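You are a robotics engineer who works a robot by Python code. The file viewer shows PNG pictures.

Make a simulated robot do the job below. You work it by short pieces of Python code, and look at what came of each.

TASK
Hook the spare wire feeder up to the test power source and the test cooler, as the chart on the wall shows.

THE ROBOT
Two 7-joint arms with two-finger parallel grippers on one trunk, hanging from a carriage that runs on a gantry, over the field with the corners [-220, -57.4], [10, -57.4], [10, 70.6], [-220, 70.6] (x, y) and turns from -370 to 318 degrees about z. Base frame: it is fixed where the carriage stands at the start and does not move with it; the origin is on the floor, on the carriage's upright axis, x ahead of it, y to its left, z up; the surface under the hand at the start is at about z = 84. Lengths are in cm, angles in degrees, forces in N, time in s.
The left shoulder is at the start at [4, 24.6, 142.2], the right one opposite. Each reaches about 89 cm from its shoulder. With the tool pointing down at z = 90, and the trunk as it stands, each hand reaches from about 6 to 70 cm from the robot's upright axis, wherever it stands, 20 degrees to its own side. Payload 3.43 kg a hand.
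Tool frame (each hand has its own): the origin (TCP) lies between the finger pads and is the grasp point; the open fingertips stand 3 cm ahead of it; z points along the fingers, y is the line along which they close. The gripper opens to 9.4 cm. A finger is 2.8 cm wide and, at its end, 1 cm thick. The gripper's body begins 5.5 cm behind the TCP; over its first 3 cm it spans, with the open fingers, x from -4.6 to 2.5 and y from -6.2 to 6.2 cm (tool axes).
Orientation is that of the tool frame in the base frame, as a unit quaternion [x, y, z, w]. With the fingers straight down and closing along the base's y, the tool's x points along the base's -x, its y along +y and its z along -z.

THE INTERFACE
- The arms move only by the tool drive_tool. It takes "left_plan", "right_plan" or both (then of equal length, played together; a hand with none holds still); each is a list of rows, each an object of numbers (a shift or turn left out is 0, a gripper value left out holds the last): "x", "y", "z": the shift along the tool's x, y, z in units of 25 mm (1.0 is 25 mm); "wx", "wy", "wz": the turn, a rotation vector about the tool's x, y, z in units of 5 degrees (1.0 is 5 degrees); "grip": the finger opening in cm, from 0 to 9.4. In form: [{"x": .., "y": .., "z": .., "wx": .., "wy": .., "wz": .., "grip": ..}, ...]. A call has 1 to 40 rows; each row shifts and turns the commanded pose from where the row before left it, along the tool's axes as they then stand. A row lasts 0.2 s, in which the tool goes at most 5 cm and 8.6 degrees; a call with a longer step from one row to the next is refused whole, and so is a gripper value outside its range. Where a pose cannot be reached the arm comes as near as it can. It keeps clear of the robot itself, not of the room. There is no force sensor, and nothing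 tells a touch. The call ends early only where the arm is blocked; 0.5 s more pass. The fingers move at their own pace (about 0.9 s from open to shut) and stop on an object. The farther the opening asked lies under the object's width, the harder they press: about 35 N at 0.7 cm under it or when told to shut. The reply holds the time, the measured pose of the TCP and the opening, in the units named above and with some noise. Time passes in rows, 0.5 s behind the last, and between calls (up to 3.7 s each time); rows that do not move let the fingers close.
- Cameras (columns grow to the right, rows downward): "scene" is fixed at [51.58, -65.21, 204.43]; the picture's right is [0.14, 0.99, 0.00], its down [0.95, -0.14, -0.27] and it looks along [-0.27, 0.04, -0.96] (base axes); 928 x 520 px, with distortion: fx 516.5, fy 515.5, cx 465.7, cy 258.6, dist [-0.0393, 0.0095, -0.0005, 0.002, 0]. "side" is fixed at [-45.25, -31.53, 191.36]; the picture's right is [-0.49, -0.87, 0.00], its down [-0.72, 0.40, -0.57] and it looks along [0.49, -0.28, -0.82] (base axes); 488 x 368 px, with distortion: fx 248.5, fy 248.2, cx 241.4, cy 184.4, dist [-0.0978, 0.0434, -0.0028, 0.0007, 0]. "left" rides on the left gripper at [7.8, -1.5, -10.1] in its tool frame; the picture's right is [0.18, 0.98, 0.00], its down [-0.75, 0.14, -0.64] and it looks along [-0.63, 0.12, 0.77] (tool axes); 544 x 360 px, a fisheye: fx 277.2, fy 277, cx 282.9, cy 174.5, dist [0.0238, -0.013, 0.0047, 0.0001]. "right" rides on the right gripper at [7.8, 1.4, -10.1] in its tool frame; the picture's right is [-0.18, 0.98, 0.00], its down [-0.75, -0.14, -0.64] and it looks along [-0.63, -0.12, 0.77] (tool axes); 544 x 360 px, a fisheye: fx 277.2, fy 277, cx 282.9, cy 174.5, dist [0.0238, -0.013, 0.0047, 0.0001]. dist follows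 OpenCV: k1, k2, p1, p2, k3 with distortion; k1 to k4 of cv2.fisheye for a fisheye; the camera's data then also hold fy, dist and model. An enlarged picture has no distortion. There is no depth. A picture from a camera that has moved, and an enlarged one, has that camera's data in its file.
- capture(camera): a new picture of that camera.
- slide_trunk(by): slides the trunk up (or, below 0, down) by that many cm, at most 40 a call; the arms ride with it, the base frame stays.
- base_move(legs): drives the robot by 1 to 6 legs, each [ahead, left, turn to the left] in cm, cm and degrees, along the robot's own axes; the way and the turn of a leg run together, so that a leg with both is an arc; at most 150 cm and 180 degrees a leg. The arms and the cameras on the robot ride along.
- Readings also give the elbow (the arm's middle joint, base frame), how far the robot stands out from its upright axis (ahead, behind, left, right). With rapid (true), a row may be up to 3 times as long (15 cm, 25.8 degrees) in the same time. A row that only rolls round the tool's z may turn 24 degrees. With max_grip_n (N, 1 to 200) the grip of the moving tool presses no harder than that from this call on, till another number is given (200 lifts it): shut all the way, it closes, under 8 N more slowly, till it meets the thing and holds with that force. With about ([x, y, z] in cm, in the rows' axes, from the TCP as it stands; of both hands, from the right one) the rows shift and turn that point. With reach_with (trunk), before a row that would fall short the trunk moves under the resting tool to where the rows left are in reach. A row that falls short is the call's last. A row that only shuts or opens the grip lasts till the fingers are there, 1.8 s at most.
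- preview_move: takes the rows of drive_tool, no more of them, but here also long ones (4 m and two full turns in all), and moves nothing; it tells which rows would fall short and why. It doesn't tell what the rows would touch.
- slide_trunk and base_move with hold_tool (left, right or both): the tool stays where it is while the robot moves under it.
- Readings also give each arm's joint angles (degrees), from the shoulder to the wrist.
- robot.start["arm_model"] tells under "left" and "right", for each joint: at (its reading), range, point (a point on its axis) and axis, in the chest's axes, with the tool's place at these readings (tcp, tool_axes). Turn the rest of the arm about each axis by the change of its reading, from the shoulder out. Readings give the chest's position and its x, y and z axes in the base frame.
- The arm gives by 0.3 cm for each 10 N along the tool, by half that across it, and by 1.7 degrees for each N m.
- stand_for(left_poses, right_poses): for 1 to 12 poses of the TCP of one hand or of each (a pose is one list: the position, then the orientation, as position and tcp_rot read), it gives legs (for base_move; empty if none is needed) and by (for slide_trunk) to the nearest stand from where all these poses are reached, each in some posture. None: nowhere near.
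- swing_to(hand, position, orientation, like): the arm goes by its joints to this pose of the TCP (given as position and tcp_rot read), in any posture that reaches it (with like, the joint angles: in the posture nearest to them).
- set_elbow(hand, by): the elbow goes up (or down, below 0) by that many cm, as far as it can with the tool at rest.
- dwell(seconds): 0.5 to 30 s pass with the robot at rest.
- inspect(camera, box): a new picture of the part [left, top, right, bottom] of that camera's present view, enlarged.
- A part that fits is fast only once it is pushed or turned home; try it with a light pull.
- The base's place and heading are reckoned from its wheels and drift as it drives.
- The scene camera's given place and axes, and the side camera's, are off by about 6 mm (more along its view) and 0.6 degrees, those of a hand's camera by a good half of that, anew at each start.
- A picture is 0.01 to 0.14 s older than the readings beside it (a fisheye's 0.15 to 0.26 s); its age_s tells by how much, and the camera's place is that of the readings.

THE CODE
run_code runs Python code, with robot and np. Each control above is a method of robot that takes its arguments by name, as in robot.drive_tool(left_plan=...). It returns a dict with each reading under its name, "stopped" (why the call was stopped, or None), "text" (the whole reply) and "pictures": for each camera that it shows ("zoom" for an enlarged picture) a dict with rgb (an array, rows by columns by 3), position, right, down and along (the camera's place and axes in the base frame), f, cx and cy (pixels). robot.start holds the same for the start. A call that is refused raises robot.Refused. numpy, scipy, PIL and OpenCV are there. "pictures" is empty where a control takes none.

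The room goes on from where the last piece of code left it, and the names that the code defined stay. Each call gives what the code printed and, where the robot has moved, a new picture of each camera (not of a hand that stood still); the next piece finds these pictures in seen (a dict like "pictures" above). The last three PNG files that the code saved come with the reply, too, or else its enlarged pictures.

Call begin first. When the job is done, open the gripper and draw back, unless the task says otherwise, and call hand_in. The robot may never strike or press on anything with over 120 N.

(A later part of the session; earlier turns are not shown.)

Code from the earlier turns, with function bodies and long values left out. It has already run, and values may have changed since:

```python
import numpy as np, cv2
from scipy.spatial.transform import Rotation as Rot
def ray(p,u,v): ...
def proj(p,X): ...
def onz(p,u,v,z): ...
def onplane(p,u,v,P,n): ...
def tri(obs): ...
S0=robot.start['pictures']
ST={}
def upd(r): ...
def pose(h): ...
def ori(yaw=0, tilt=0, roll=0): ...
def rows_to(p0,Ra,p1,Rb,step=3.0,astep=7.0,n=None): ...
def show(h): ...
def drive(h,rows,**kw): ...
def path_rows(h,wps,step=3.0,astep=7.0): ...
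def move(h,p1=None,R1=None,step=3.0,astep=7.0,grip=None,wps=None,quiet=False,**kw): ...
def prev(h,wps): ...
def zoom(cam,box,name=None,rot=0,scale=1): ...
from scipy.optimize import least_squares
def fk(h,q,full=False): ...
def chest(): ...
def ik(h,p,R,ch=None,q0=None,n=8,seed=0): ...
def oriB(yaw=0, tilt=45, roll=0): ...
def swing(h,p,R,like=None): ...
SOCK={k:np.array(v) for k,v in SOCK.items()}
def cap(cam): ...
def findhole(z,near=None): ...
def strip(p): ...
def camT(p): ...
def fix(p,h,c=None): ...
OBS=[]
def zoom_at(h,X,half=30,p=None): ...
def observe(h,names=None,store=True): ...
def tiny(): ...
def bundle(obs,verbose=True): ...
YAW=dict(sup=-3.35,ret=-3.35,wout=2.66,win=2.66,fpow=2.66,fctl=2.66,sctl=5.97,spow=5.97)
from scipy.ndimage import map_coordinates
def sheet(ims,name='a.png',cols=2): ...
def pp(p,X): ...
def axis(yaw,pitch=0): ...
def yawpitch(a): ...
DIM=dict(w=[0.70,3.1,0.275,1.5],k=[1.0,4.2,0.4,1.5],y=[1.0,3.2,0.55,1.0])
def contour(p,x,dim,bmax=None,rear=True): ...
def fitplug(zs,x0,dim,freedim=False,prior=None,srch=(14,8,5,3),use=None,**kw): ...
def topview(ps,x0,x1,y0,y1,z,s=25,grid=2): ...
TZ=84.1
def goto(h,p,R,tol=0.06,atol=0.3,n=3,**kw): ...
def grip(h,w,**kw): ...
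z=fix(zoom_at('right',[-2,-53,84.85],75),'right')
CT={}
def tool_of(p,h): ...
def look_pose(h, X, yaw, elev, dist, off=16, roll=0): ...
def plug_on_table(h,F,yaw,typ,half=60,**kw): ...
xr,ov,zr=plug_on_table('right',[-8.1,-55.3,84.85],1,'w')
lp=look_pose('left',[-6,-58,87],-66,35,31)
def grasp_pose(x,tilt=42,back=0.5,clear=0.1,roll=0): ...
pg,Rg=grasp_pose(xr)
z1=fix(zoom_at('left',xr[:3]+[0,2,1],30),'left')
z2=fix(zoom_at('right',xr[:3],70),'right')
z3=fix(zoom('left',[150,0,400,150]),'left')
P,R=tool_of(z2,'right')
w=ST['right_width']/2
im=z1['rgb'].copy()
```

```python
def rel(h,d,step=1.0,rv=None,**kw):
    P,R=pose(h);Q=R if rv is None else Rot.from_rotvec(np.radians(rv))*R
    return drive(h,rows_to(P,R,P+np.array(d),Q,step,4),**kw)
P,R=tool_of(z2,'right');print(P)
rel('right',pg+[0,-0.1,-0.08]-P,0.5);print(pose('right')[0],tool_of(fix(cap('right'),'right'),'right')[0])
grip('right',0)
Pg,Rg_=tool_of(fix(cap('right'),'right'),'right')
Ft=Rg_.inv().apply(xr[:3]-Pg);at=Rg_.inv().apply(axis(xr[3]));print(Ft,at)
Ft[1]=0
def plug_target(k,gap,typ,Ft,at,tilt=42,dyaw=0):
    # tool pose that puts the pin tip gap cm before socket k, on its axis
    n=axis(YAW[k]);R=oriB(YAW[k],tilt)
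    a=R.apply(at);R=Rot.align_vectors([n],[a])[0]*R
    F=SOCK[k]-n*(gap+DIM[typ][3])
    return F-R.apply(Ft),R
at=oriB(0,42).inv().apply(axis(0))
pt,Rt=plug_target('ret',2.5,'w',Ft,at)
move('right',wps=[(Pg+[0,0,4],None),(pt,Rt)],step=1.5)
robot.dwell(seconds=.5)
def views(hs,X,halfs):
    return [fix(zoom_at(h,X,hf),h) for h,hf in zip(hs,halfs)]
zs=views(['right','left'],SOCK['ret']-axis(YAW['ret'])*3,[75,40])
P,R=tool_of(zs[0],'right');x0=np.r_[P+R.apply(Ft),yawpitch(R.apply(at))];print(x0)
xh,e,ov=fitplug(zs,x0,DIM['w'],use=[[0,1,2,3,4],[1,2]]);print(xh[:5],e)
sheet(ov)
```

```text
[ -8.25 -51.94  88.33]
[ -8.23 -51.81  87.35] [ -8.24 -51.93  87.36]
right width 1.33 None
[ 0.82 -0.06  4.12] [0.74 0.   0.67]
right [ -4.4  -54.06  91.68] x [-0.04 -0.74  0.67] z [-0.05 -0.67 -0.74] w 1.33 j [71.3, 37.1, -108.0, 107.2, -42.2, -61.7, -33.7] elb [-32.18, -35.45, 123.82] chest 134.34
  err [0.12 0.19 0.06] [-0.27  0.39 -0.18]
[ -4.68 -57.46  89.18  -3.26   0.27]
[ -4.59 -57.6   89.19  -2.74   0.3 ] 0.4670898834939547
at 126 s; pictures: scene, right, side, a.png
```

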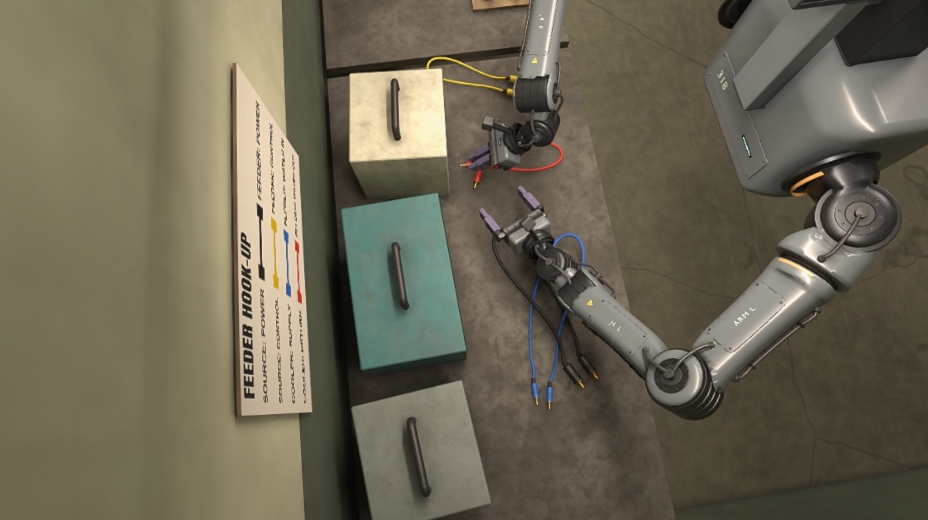

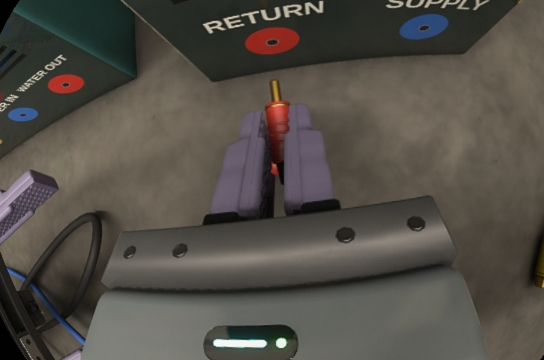

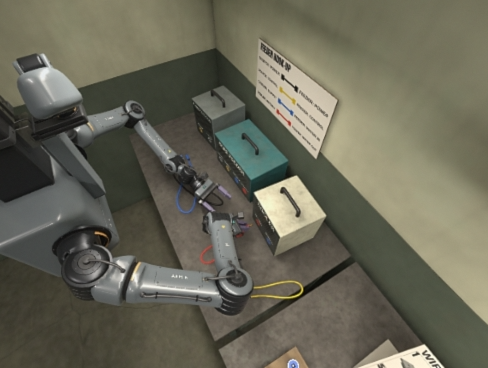

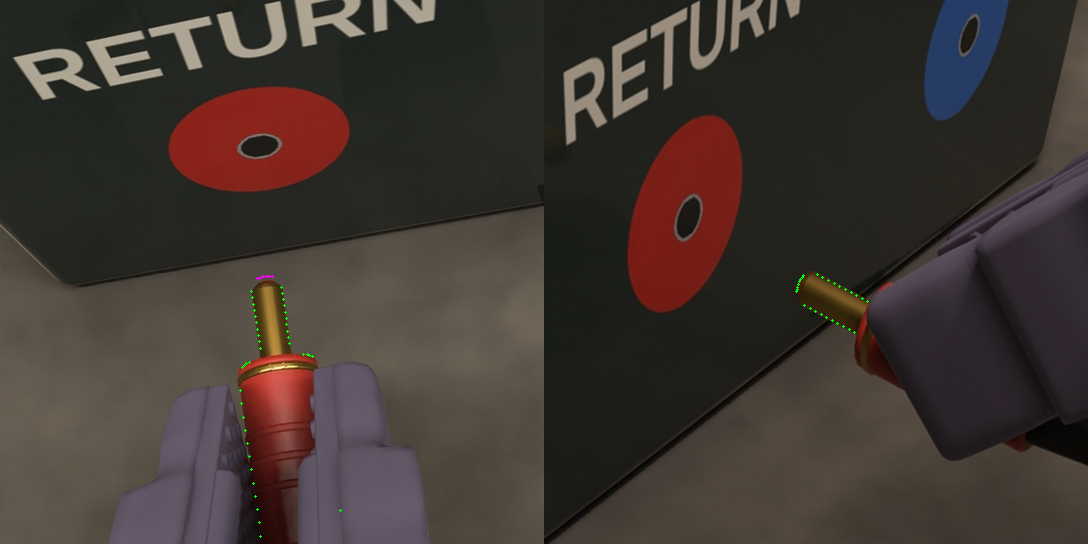

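```python
def sframe(k):
    n=axis(YAW[k]);t=np.cross([0,0,1],n);return n,t,np.array([0,0,1.])
def anchor(z,k,rad=1.705):
    n,t,u=sframe(k);an=np.linspace(0,2*np.pi,72,endpoint=False);D=np.cos(an)[:,None]*t+np.sin(an)[:,None]*u
    im=cv2.GaussianBlur(np.sqrt(z['rgb'].astype(np.float32))*16,(0,0),1.0)
    d=SOCK[k]-z['position'];d/=np.linalg.norm(d);e1=np.cross(d,z['down']);e1/=np.linalg.norm(e1);e2=np.cross(d,e1)
    def cz(v):q=dict(z);q['position']=z['position']+v[0]*e1+v[1]*e2;return q
    v=np.zeros(3)
    for S in(16,8,4,3):
        uv=pp(cz(v),SOCK[k]+(rad+v[2])*D);tg=np.roll(uv,-1,0)-np.roll(uv,1,0);nn=np.stack([tg[:,1],-tg[:,0]],1);nn/=np.linalg.norm(nn,axis=1)[:,None]
        nn*=np.sign(((uv-uv.mean(0))*nn).sum(1))[:,None]
        ts=np.arange(-S-1,S+1.01,0.5);Q=uv[:,None]+nn[:,None]*ts[None,:,None]
        I=np.stack([map_coordinates(im[...,c],[Q[...,1],Q[...,0]],order=1,mode='nearest') for c in range(3)],-1).max(2)
        G=-(I[:,4:]-I[:,:-4]);j=G.argmax(1);g=G.max(1);ok=g>max(4,0.4*np.median(g));q=uv+nn*ts[2:-2][j][:,None]
        def res(v):
            r=((pp(cz(v),SOCK[k]+(rad+v[2])*D)-q)*nn).sum(1)[ok]/max(1,S/4);return np.r_[np.sign(r)*np.sqrt(np.log1p(r*r)),v[2]/0.01]
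        v=least_squares(res,v).x
    return cz(v),v,int((abs(res(v))<0.9).sum())
HOLD={}
def measure(k,h,typ,oh=None,name='a.png',halfs=(62,30),use=None,ret=False,update=True):
    oh=oh or ('left' if h=='right' else 'right');n,t,u=sframe(k);Lp=DIM[typ][3]
    P,R=pose(h);Ft,at=HOLD[h];F=P+R.apply(Ft)
    X=0.5*(SOCK[k]+F-n*1.0)
    zs=views([h,oh],X,halfs);an=[anchor(z,k) for z in zs];zs=[a[0] for a in an]
    P,R=tool_of(zs[0],h);x0=np.r_[P+R.apply(Ft),yawpitch(R.apply(at))]
    x,e,ov=fitplug(zs,x0,DIM[typ],use=use or [[0,1,2,3],[1,2]],srch=(8,5,3),rear=False,prior=lambda v:[(v[3]-x0[3])/1.5,(v[4]-x0[4])/1.5])
    a=axis(x[3],x[4]);tip=x[:3]+a*Lp-SOCK[k]
    if update:HOLD[h]=(R.inv().apply(x[:3]-P),R.inv().apply(a))
    m=dict(lat=tip@t,up=tip@u,gap=-tip@n,dyaw=x[3]-YAW[k],dpitch=x[4])
    print({q:round(float(v),3) for q,v in m.items()},'res',round(e,2),'anch',[(a_[1][:2].round(2).tolist(),a_[2]) for a_ in an],'hold',R.inv().apply(x[:3]-P))
    for z,im in zip(zs,ov):
        for s in np.arange(0,1.01,0.25):cv2.circle(im,tuple(int(round(c)) for c in pp(z,SOCK[k]-n*s)[0]),1,(0,255,255),-1)
    if name:sheet(ov,name)
    m['zs']=zs;m['ov']=ov
    return m
def correct(k,h,m,gap,rot=False):
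    n,t,u=sframe(k);d=-m['lat']*t-m['up']*u+(m['gap']-gap)*n
    if rot:
        P,R=pose(h);Ft,at=HOLD[h];dR=Rot.align_vectors([n],[axis(YAW[k]+m['dyaw'],m['dpitch'])])[0]
        tp=R.apply(Ft+at*1.5);d=d+tp-dR.apply(tp);return rel(h,d,0.5,np.degrees(dR.as_rotvec()))
    return rel(h,d,0.5)
HOLD['right']=(Ft,at)
m=measure('ret','right','w',halfs=(75,36))
correct('ret','right',m,0.8);robot.dwell(seconds=.5)
m=measure('ret','right','w')
correct('ret','right',m,0.4);robot.dwell(seconds=.5)
m=measure('ret','right','w')
```

```text
{'lat': 0.221, 'up': 0.071, 'gap': 2.675, 'dyaw': 1.008, 'dpitch': -0.313} res 0.46 anch [([0.06, -0.09], 72), ([-0.1, -0.1], 73)] hold [ 0.88 -0.08  4.13]
{'lat': -0.06, 'up': 0.031, 'gap': 0.8, 'dyaw': 0.985, 'dpitch': -1.67} res 0.63 anch [([-0.05, -0.12], 72), ([-0.11, -0.09], 66)] hold [ 0.93 -0.08  4.13]
{'lat': 0.007, 'up': -0.061, 'gap': 0.378, 'dyaw': 1.043, 'dpitch': -1.901} res 0.78 anch [([-0.03, -0.04], 67), ([-0.11, -0.1], 67)] hold [ 0.92 -0.09  4.16]
at 129 s; pictures: scene, right, side, a.png
```

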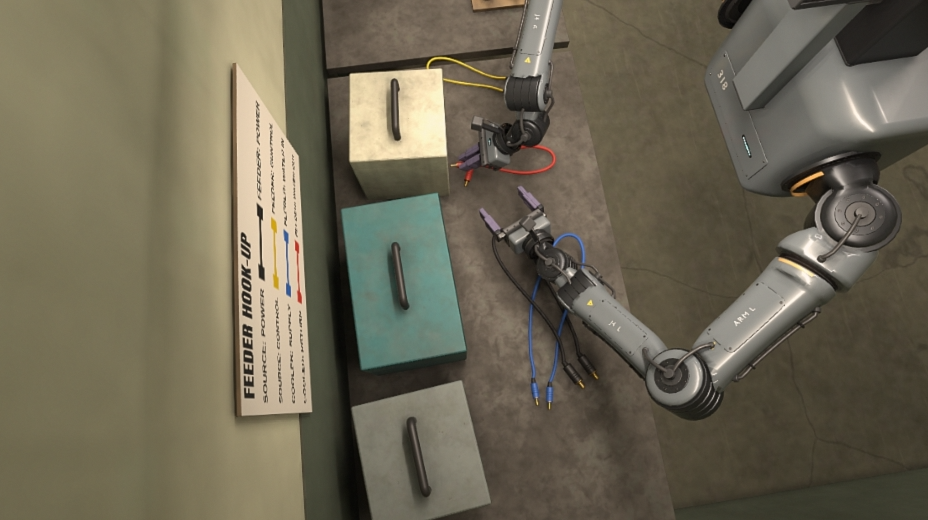

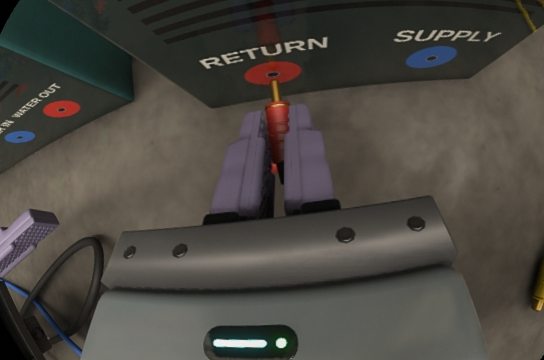

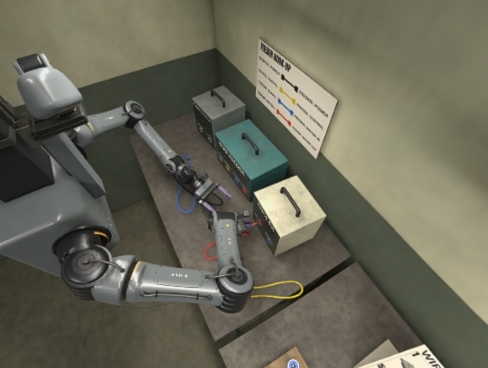

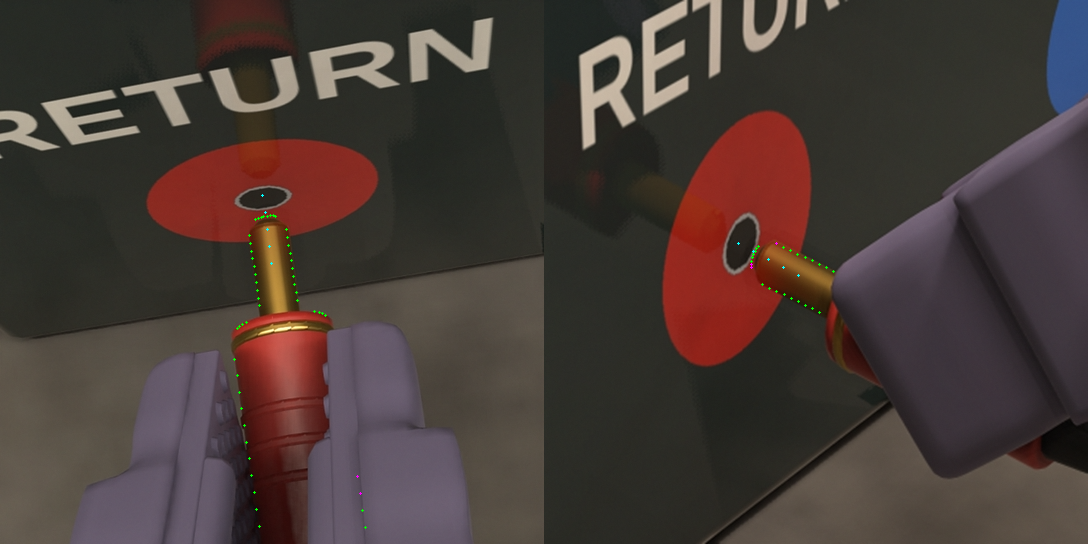

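```python
def peek(k,h,oh=None,name='a.png',halfs=(62,30)):
    oh=oh or ('left' if h=='right' else 'right');n,t,u=sframe(k)
    zs=views([h,oh],SOCK[k]-n*1.2,halfs);an=[anchor(z,k) for z in zs]
    P,R=tool_of(an[0][0],h);Ft,at=HOLD[h];F=P+R.apply(Ft)-SOCK[k]
    P0,R0_=pose(h);F0=P0+R0_.apply(Ft)-SOCK[k]
    print('face gap by cam',round(-F@n,2),'by reading',(np.array([-F0@n,F0@t,F0@u])),'anch',[(a_[1][:2].round(2).tolist(),a_[2]) for a_ in an],'w',ST[h+'_width'])
    if name:sheet(zs,name)
    return zs
n,t,u=sframe('ret')
rel('right',n*1.1+u*0.04,0.25)
peek('ret','right');
```

```text
face gap by cam 1.14 by reading [ 1.04  0.09 -0.01] anch [([0.06, -0.19], 59), ([-0.16, 0.03], 63)] w 1.33
at 131 s; pictures: scene, right, side, a.png
```

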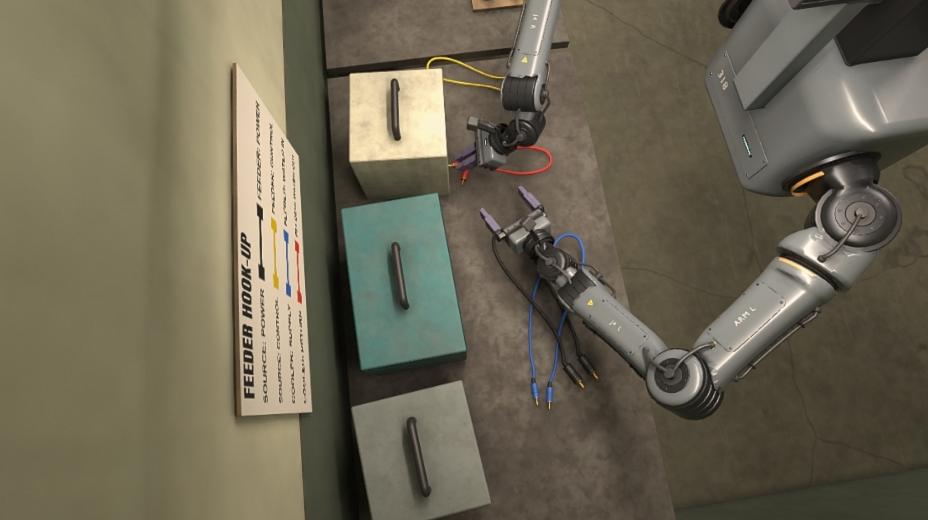

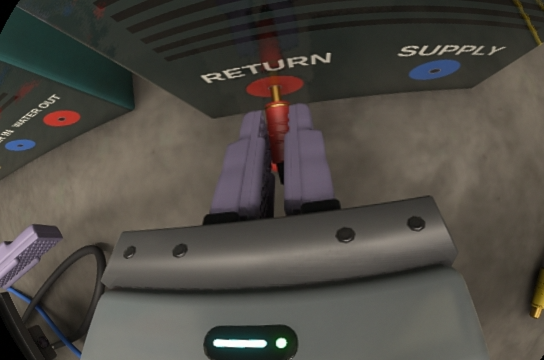

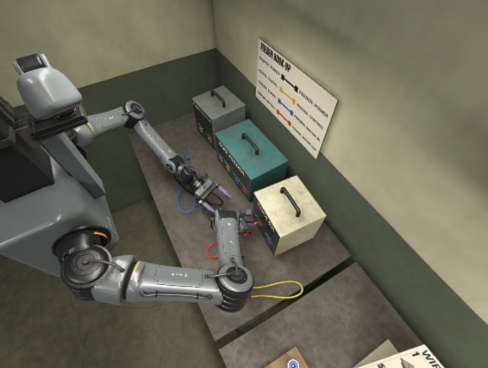

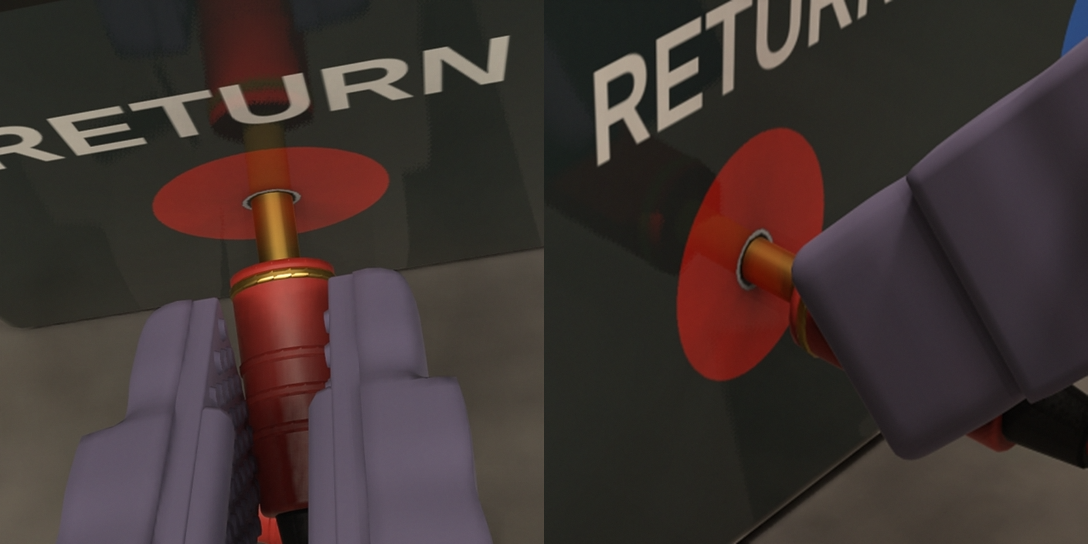

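```python
rel('right',n*0.8,0.2)
za=peek('ret','right',name=None)
rel('right',n*0.5,0.15)
zb=peek('ret','right',name=None);sheet(za+zb)
```

```text
face gap by cam 0.59 by reading [ 0.48  0.04 -0.02] anch [([-0.01, -0.23], 60), ([-0.18, 0.03], 58)] w 1.33
face gap by cam 0.46 by reading [ 0.37 -0.   -0.26] anch [([-0.03, -0.27], 61), ([-0.07, 0.15], 54)] w 1.33
at 133 s; pictures: scene, right, side, a.png
```

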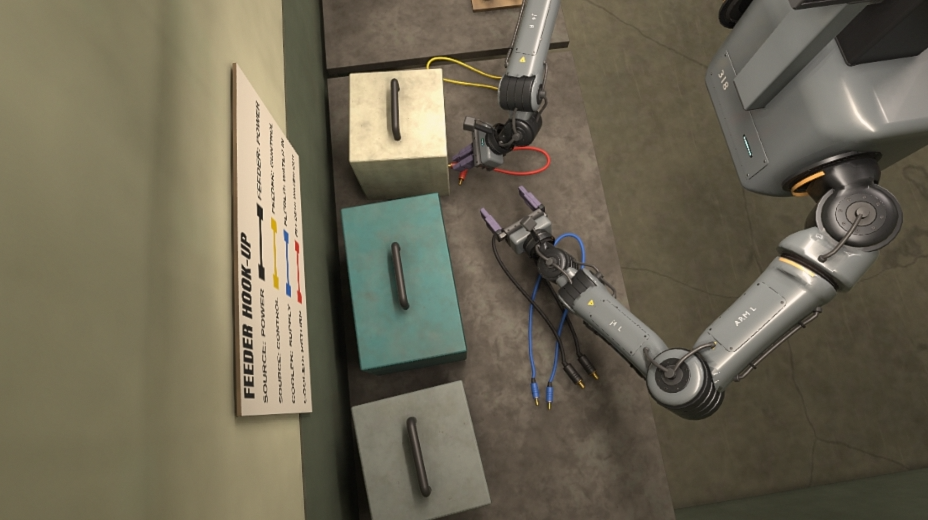

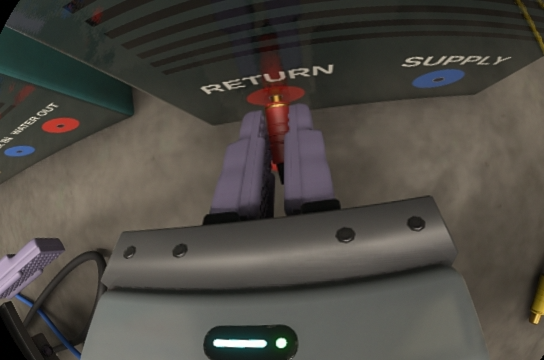

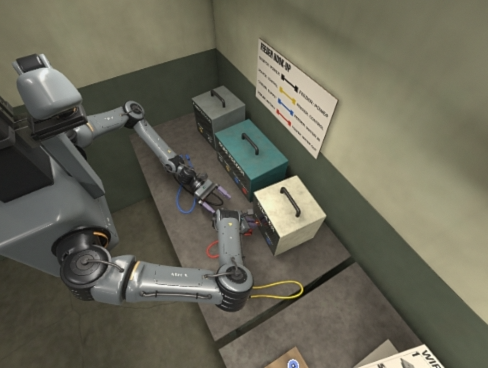

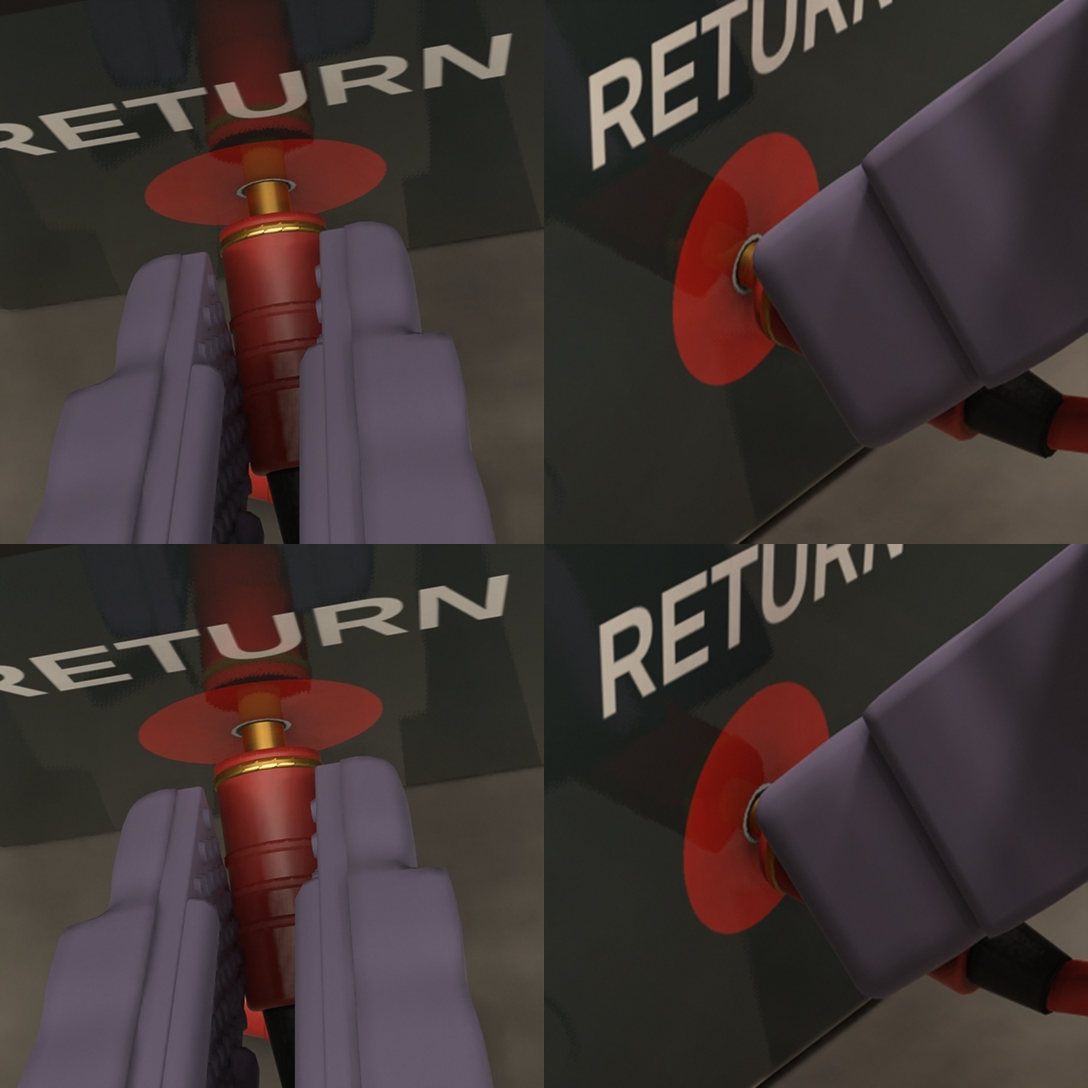

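```python
show('right');show('left');print(ST['robot x, y, heading'],ST['chest position'],ST['chest axes'])
s1=zoom('scene',[400,110,540,200],'a.png')
now=cap('scene')
def boxshift(now):
    out={}
    for nme,(x0,y0,x1,y1) in dict(cooler=(342,64,430,165),feeder=(336,200,450,375),source=(348,385,480,515)).items():
        a=cv2.cvtColor(S0['scene']['rgb'][y0:y1,x0:x1],cv2.COLOR_RGB2GRAY).astype(np.float32);b=cv2.cvtColor(now['rgb'][y0:y1,x0:x1],cv2.COLOR_RGB2GRAY).astype(np.float32)
        W=np.eye(2,3,dtype=np.float32)
        try:
            cc,W=cv2.findTransformECC(a,b,W,cv2.MOTION_EUCLIDEAN,(3,100,1e-6),None,3);c=np.array([(x1-x0)/2,(y1-y0)/2,1]);out[nme]=(((W@c-c[:2])*0.2).round(2).tolist(),round(float(np.degrees(W[1,0])),2),round(cc,3))
        except Exception as e:out[nme]=None
    return out
print(boxshift(now))
zoom('left',[200,0,400,120],'b.png');
```

```text
right [ -4.82 -57.88  91.34] x [-0.04 -0.75  0.66] z [-0.04 -0.66 -0.75] w 1.33 j [73.1, 35.9, -108.1, 100.5, -38.8, -55.3, -38.3] elb [-31.64, -36.21, 124.83] chest 134.36
left [ 10.27 -49.69  94.37] x [-0.29 -0.13  0.95] z [-0.86 -0.39 -0.32] w 9.4 j [66.1, 37.5, -118.1, 98.0, 19.2, 2.4, -116.7] elb [53.59, -30.81, 121.43] chest 134.36
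[9.24, -2.98, -87.6] [9.33, -2.64, 134.36] [[0.0394, -0.9992, -0.0018], [0.9992, 0.0394, -0.0001], [0.0002, -0.0018, 1.0]]
{'cooler': ([-0.0, 0.01], -0.02, 0.998), 'feeder': ([0.01, 0.01], 0.1, 0.995), 'source': ([0.01, 0.01], 0.07, 0.997)}
at 133 s; pictures: a.png, b.png
```

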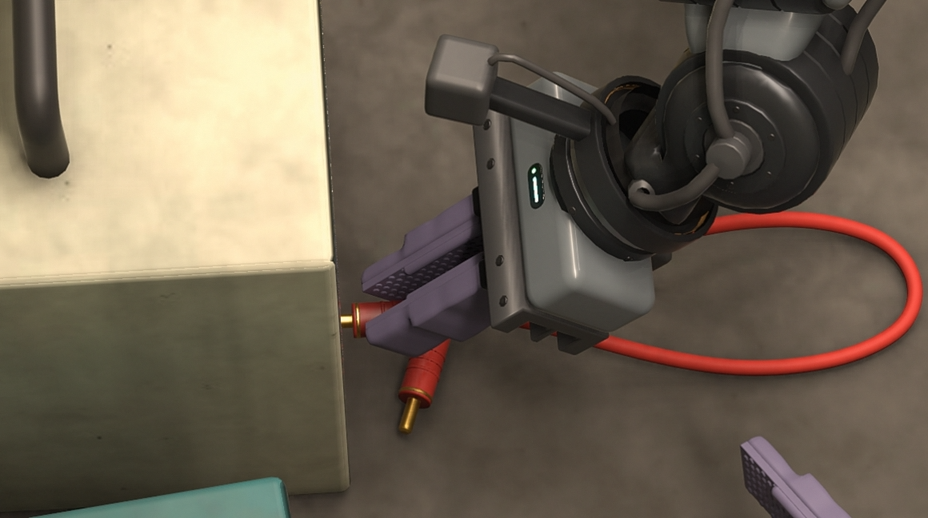

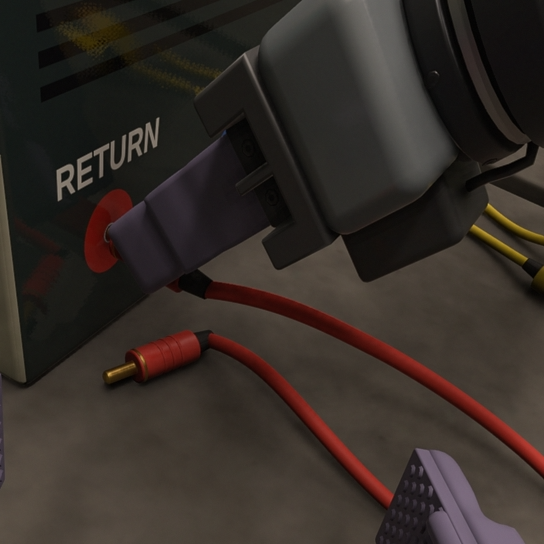

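```python
rel('right',u*0.3+n*0.05,0.15)
za=peek('ret','right',name=None);print(ST['chest position'])
rel('right',n*0.3+u*0.08,0.15)
zb=peek('ret','right',name=None);sheet(za+zb);print(ST['chest position'])
```

```text
face gap by cam 0.48 by reading [ 0.19 -0.02 -0.09] anch [([-0.01, -0.18], 53), ([-0.08, 0.15], 54)] w 1.33
[9.36, -2.61, 134.34]
face gap by cam 0.37 by reading [ 0.2  -0.05 -0.08] anch [([-0.14, -0.2], 53), ([-0.06, 0.17], 56)] w 1.33
[9.24, -2.64, 134.37]
at 135 s; pictures: scene, side, a.png
```

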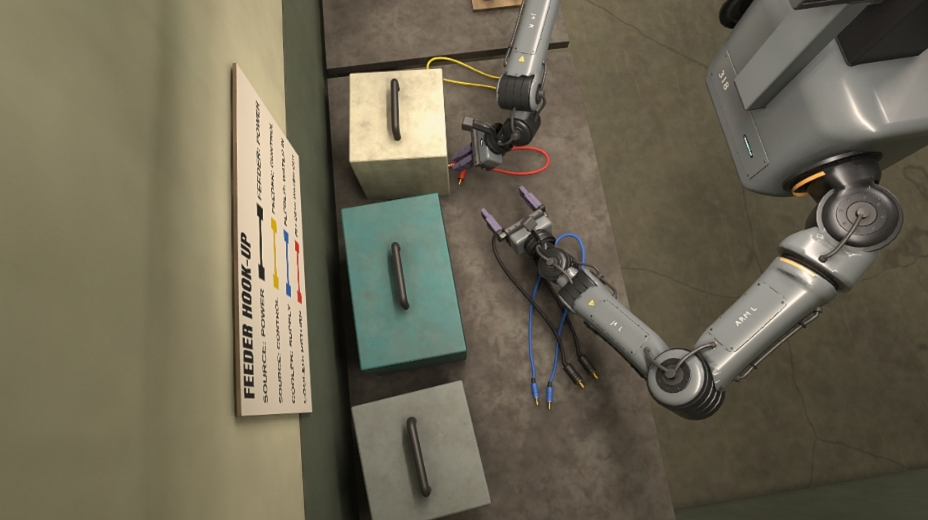

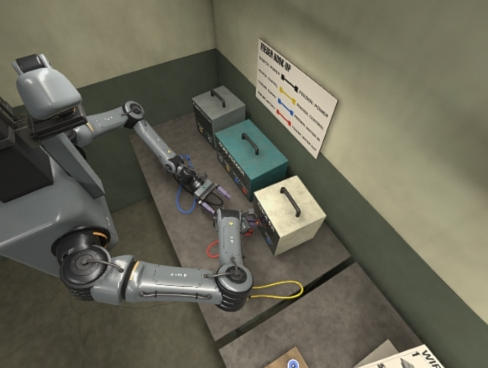

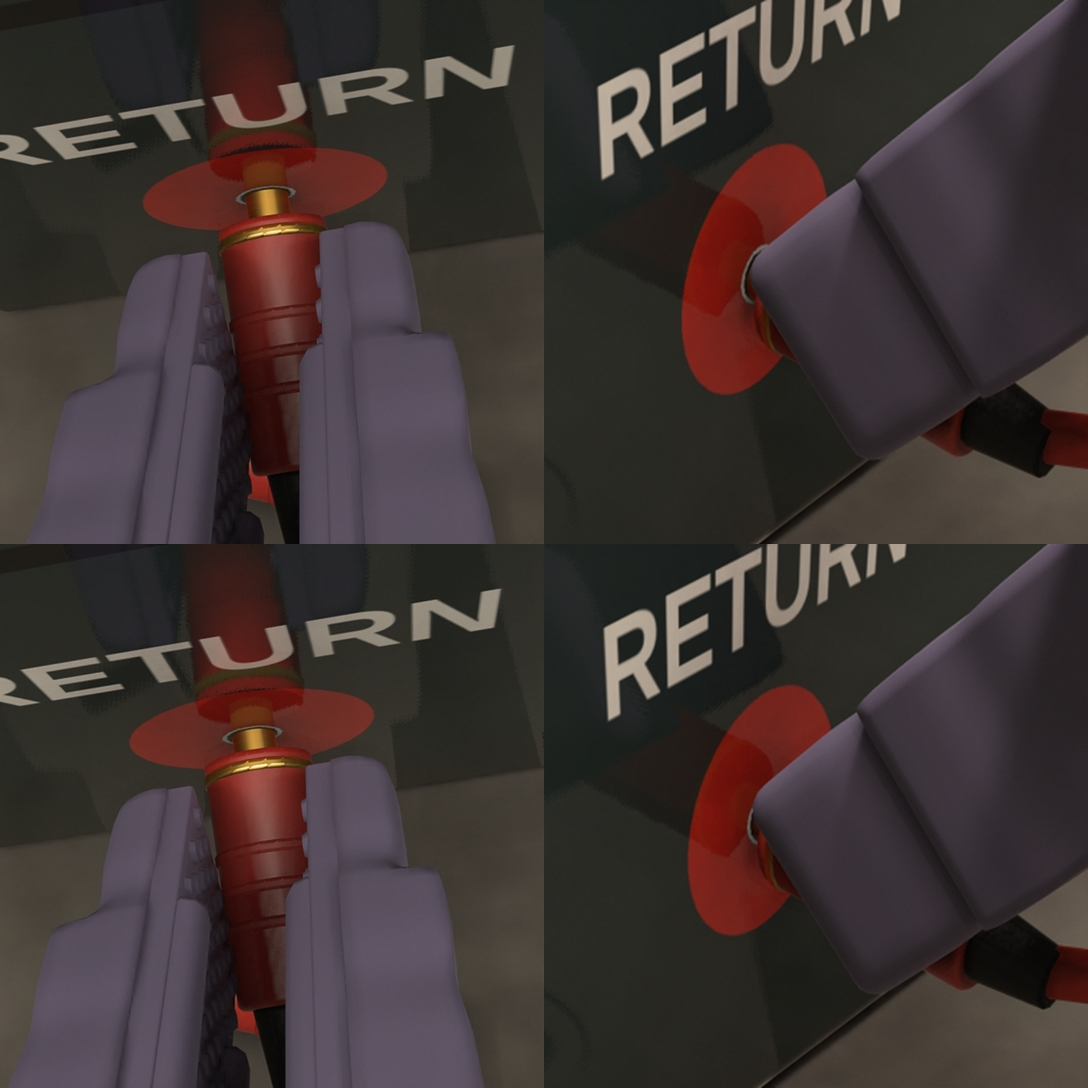

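```python
r=rel('right',n*0.5+u*0.12,0.15);print(r['text'])
zb=peek('ret','right');print(ST['chest position'],boxshift(cap('scene')))
```

```text
time: 135.7
left_position: [10.31, -49.64, 94.37]
left_tcp_rot: [-0.17, 0.795, -0.122, -0.57]
left_width: 9.4
left_joint angles: [66.1, 37.5, -118.1, 98.0, 19.2, 2.4, -116.7]
left_elbow: [53.59, -30.81, 121.43]
right_position: [-4.79, -58.44, 91.81]
right_tcp_rot: [-0.644, 0.68, -0.238, -0.256]
right_width: 1.33
right_joint angles: [73.3, 35.6, -107.2, 99.4, -40.3, -53.9, -38.2]
right_elbow: [-31.41, -36.12, 125.02]
right joints allow a turn about the tool's z of: [340.0, -170.0]
trunk travel left (down, up): [-49.7, 28.4]
robot x, y, heading: [9.24, -2.97, -87.6]
stands out: [58.1, 9.4, 51.2, 49.6]
chest position: [9.22, -2.61, 134.37]
chest axes: [[0.0393, -0.9992, -0.0028], [0.9992, 0.0393, 0.0], [0.0002, -0.0028, 1.0]]
face gap by cam -0.02 by reading [-0.15  0.05  0.17] anch [([0.01, -0.19], 40), ([-0.04, 0.19], 51)] w 1.33
[9.22, -2.61, 134.37] {'cooler': ([-0.0, 0.01], -0.03, 0.998), 'feeder': ([0.01, 0.01], 0.1, 0.995), 'source': ([0.01, 0.01], 0.07, 0.997)}
at 136 s; pictures: scene, right, side, a.png
```

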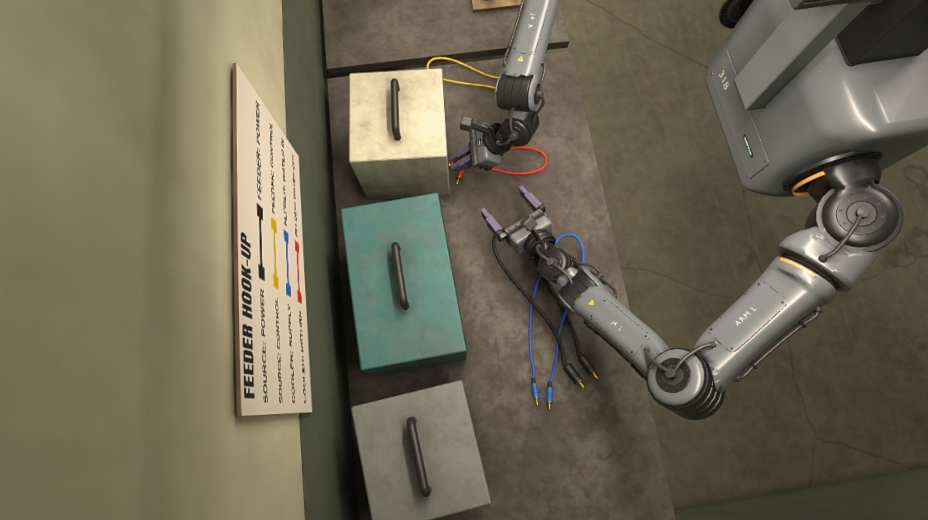

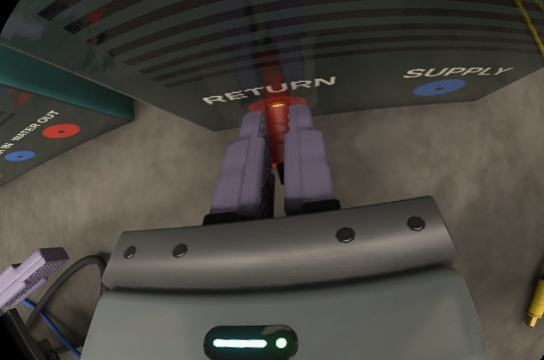

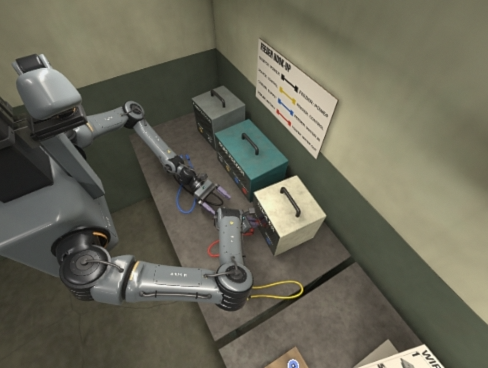

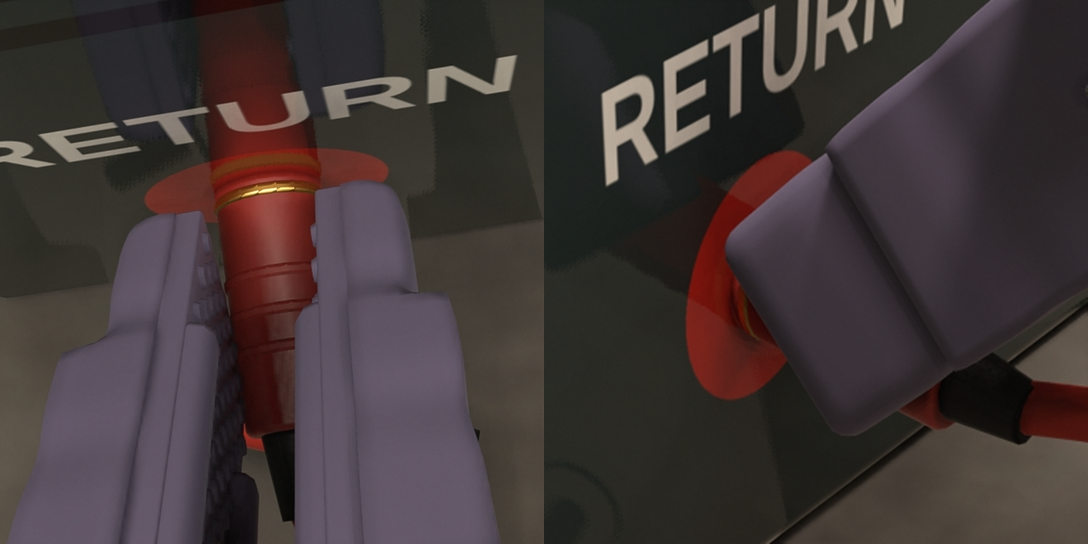

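```python
def camtool(h):return tool_of(fix(cap(h),h),h)
def stat(k,h):
    n,t,u=sframe(k);P,R=camtool(h);F=P+R.apply(HOLD[h][0])-SOCK[k]
    print('  face',np.array([-F@n,F@t,F@u]),'ang',np.array(yawpitch(R.apply(HOLD[h][1]))),'chest',ST['chest position'],ST['chest axes'][0][2],'w',ST[h+'_width'])
stat('ret','right')
for i in range(3):
    rel('right',-n*0.3-u*0.15,0.15);stat('ret','right')
zb=peek('ret','right')
```

```text
face [-0.2  -0.06 -0.02] ang [-2.11 -3.28] chest [9.22, -2.61, 134.37] -0.0028 w 1.33
  face [ 0.02 -0.07 -0.02] ang [-2.11 -3.08] chest [9.23, -2.67, 134.37] -0.0023 w 1.33
  face [-0.17 -0.04  0.04] ang [-2.11 -2.5 ] chest [9.24, -2.52, 134.35] -0.0016 w 1.33
  face [-0.14 -0.08  0.03] ang [-2.2  -2.15] chest [9.22, -2.83, 134.45] -0.0008 w 1.33
face gap by cam -0.01 by reading [-0.13 -0.01 -0.04] anch [([0.04, -0.14], 45), ([-0.07, 0.16], 48)] w 1.33
at 138 s; pictures: scene, side, a.png
```

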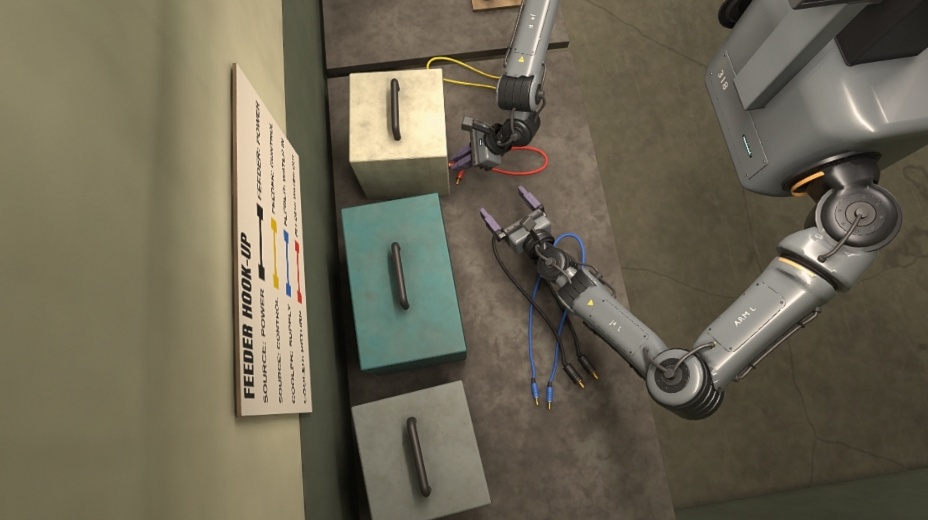

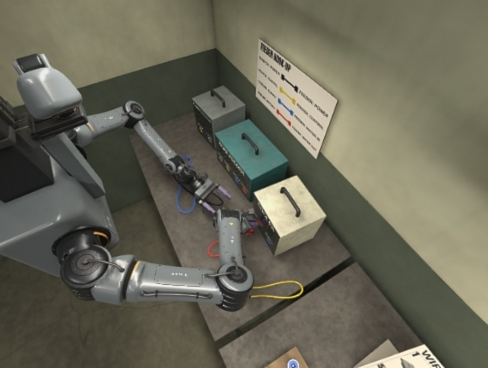

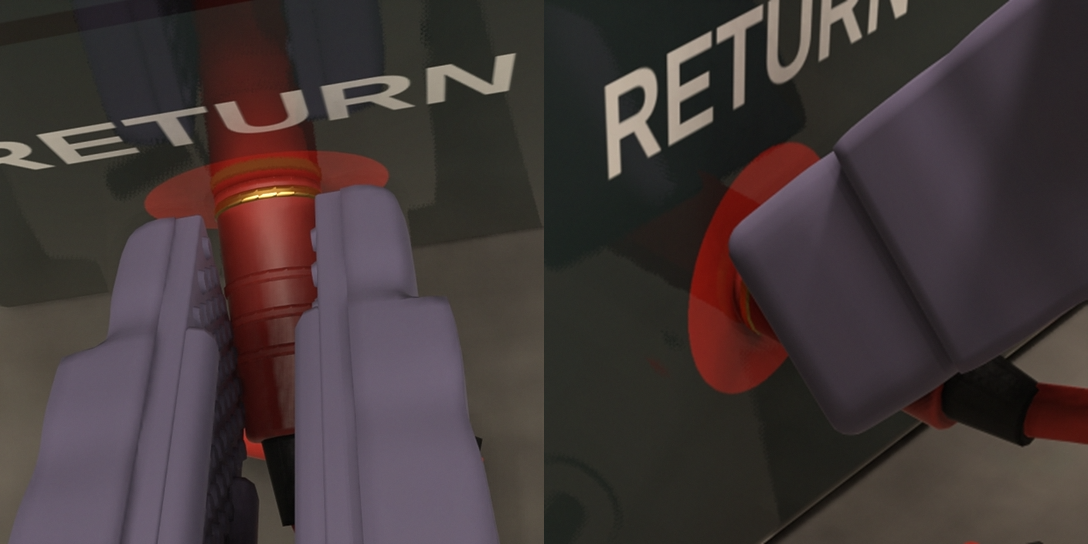

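```python
rel('right',-n*0.37-u*0.05,0.15);stat('ret','right')
rel('right',-n*0.45,0.15);stat('ret','right')
za=peek('ret','right',name=None);s1=zoom('scene',[425,140,485,190])
rel('right',n*0.5,0.15);stat('ret','right')
sheet(za+[s1['rgb'][:,190:734]])
```

```text
face [-0.27  0.09  0.04] ang [-2.19 -1.65] chest [9.23, -2.92, 134.33] 0.0003 w 1.33
  face [-0.09 -0.03  0.03] ang [-2.33 -1.47] chest [9.24, -2.92, 134.42] 0.0009 w 1.33
face gap by cam -0.01 by reading [-0.13  0.03 -0.02] anch [([-0.01, -0.09], 45), ([-0.18, 0.12], 50)] w 1.33
  face [-0.15 -0.02  0.1 ] ang [-2.33 -1.71] chest [9.26, -2.88, 134.3] 0.0001 w 1.33
at 141 s; pictures: scene, side, a.png
```

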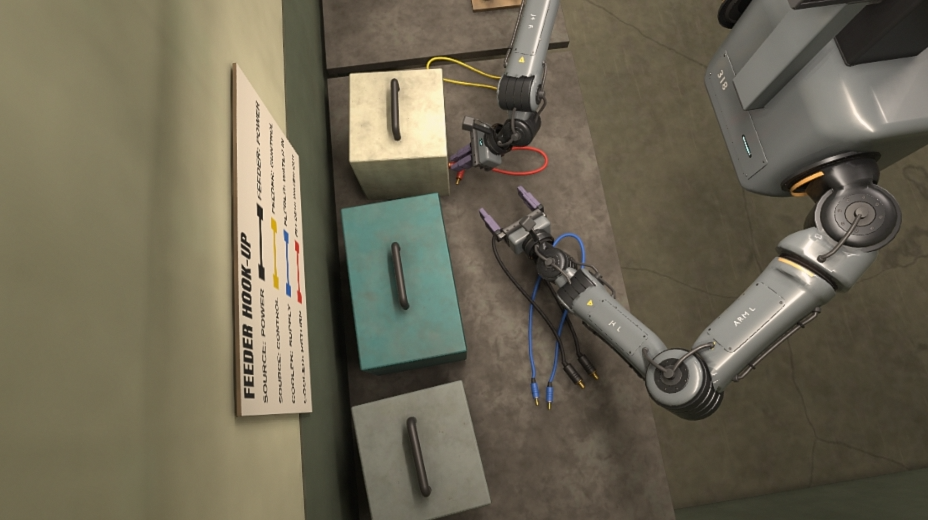

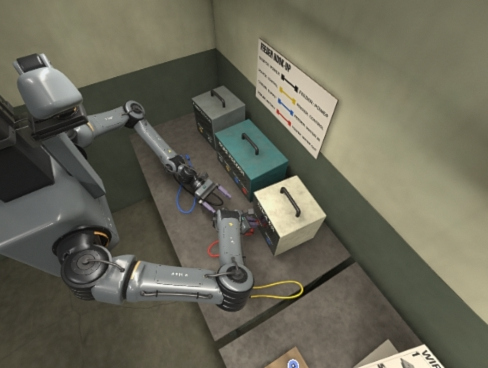

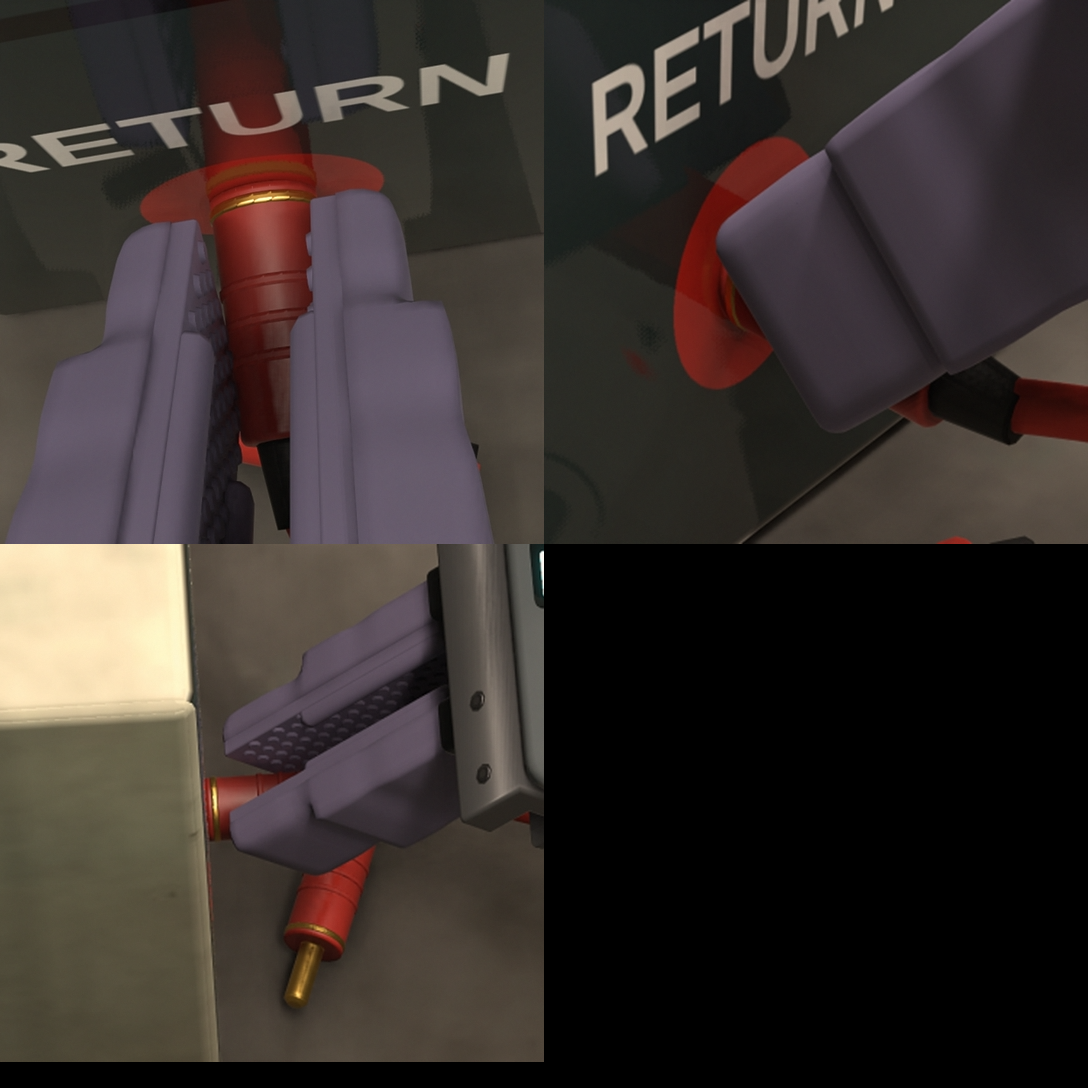

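```python
grip('right',3.5)
rel('right',-n*2.5+u*2.5,1.0)
move('right',[-3,-48,97],oriB(0,35),quiet=True)
robot.dwell(seconds=.5)
z=fix(zoom_at('right',[-2,-53,84.85],90),'right');s1=zoom('scene',[440,120,600,210])
sheet(topview([z,s1],-12,10,-63,-41,84.4,25))
```

```text
right width 3.51 None
at 145 s; pictures: scene, right, side, a.png
```

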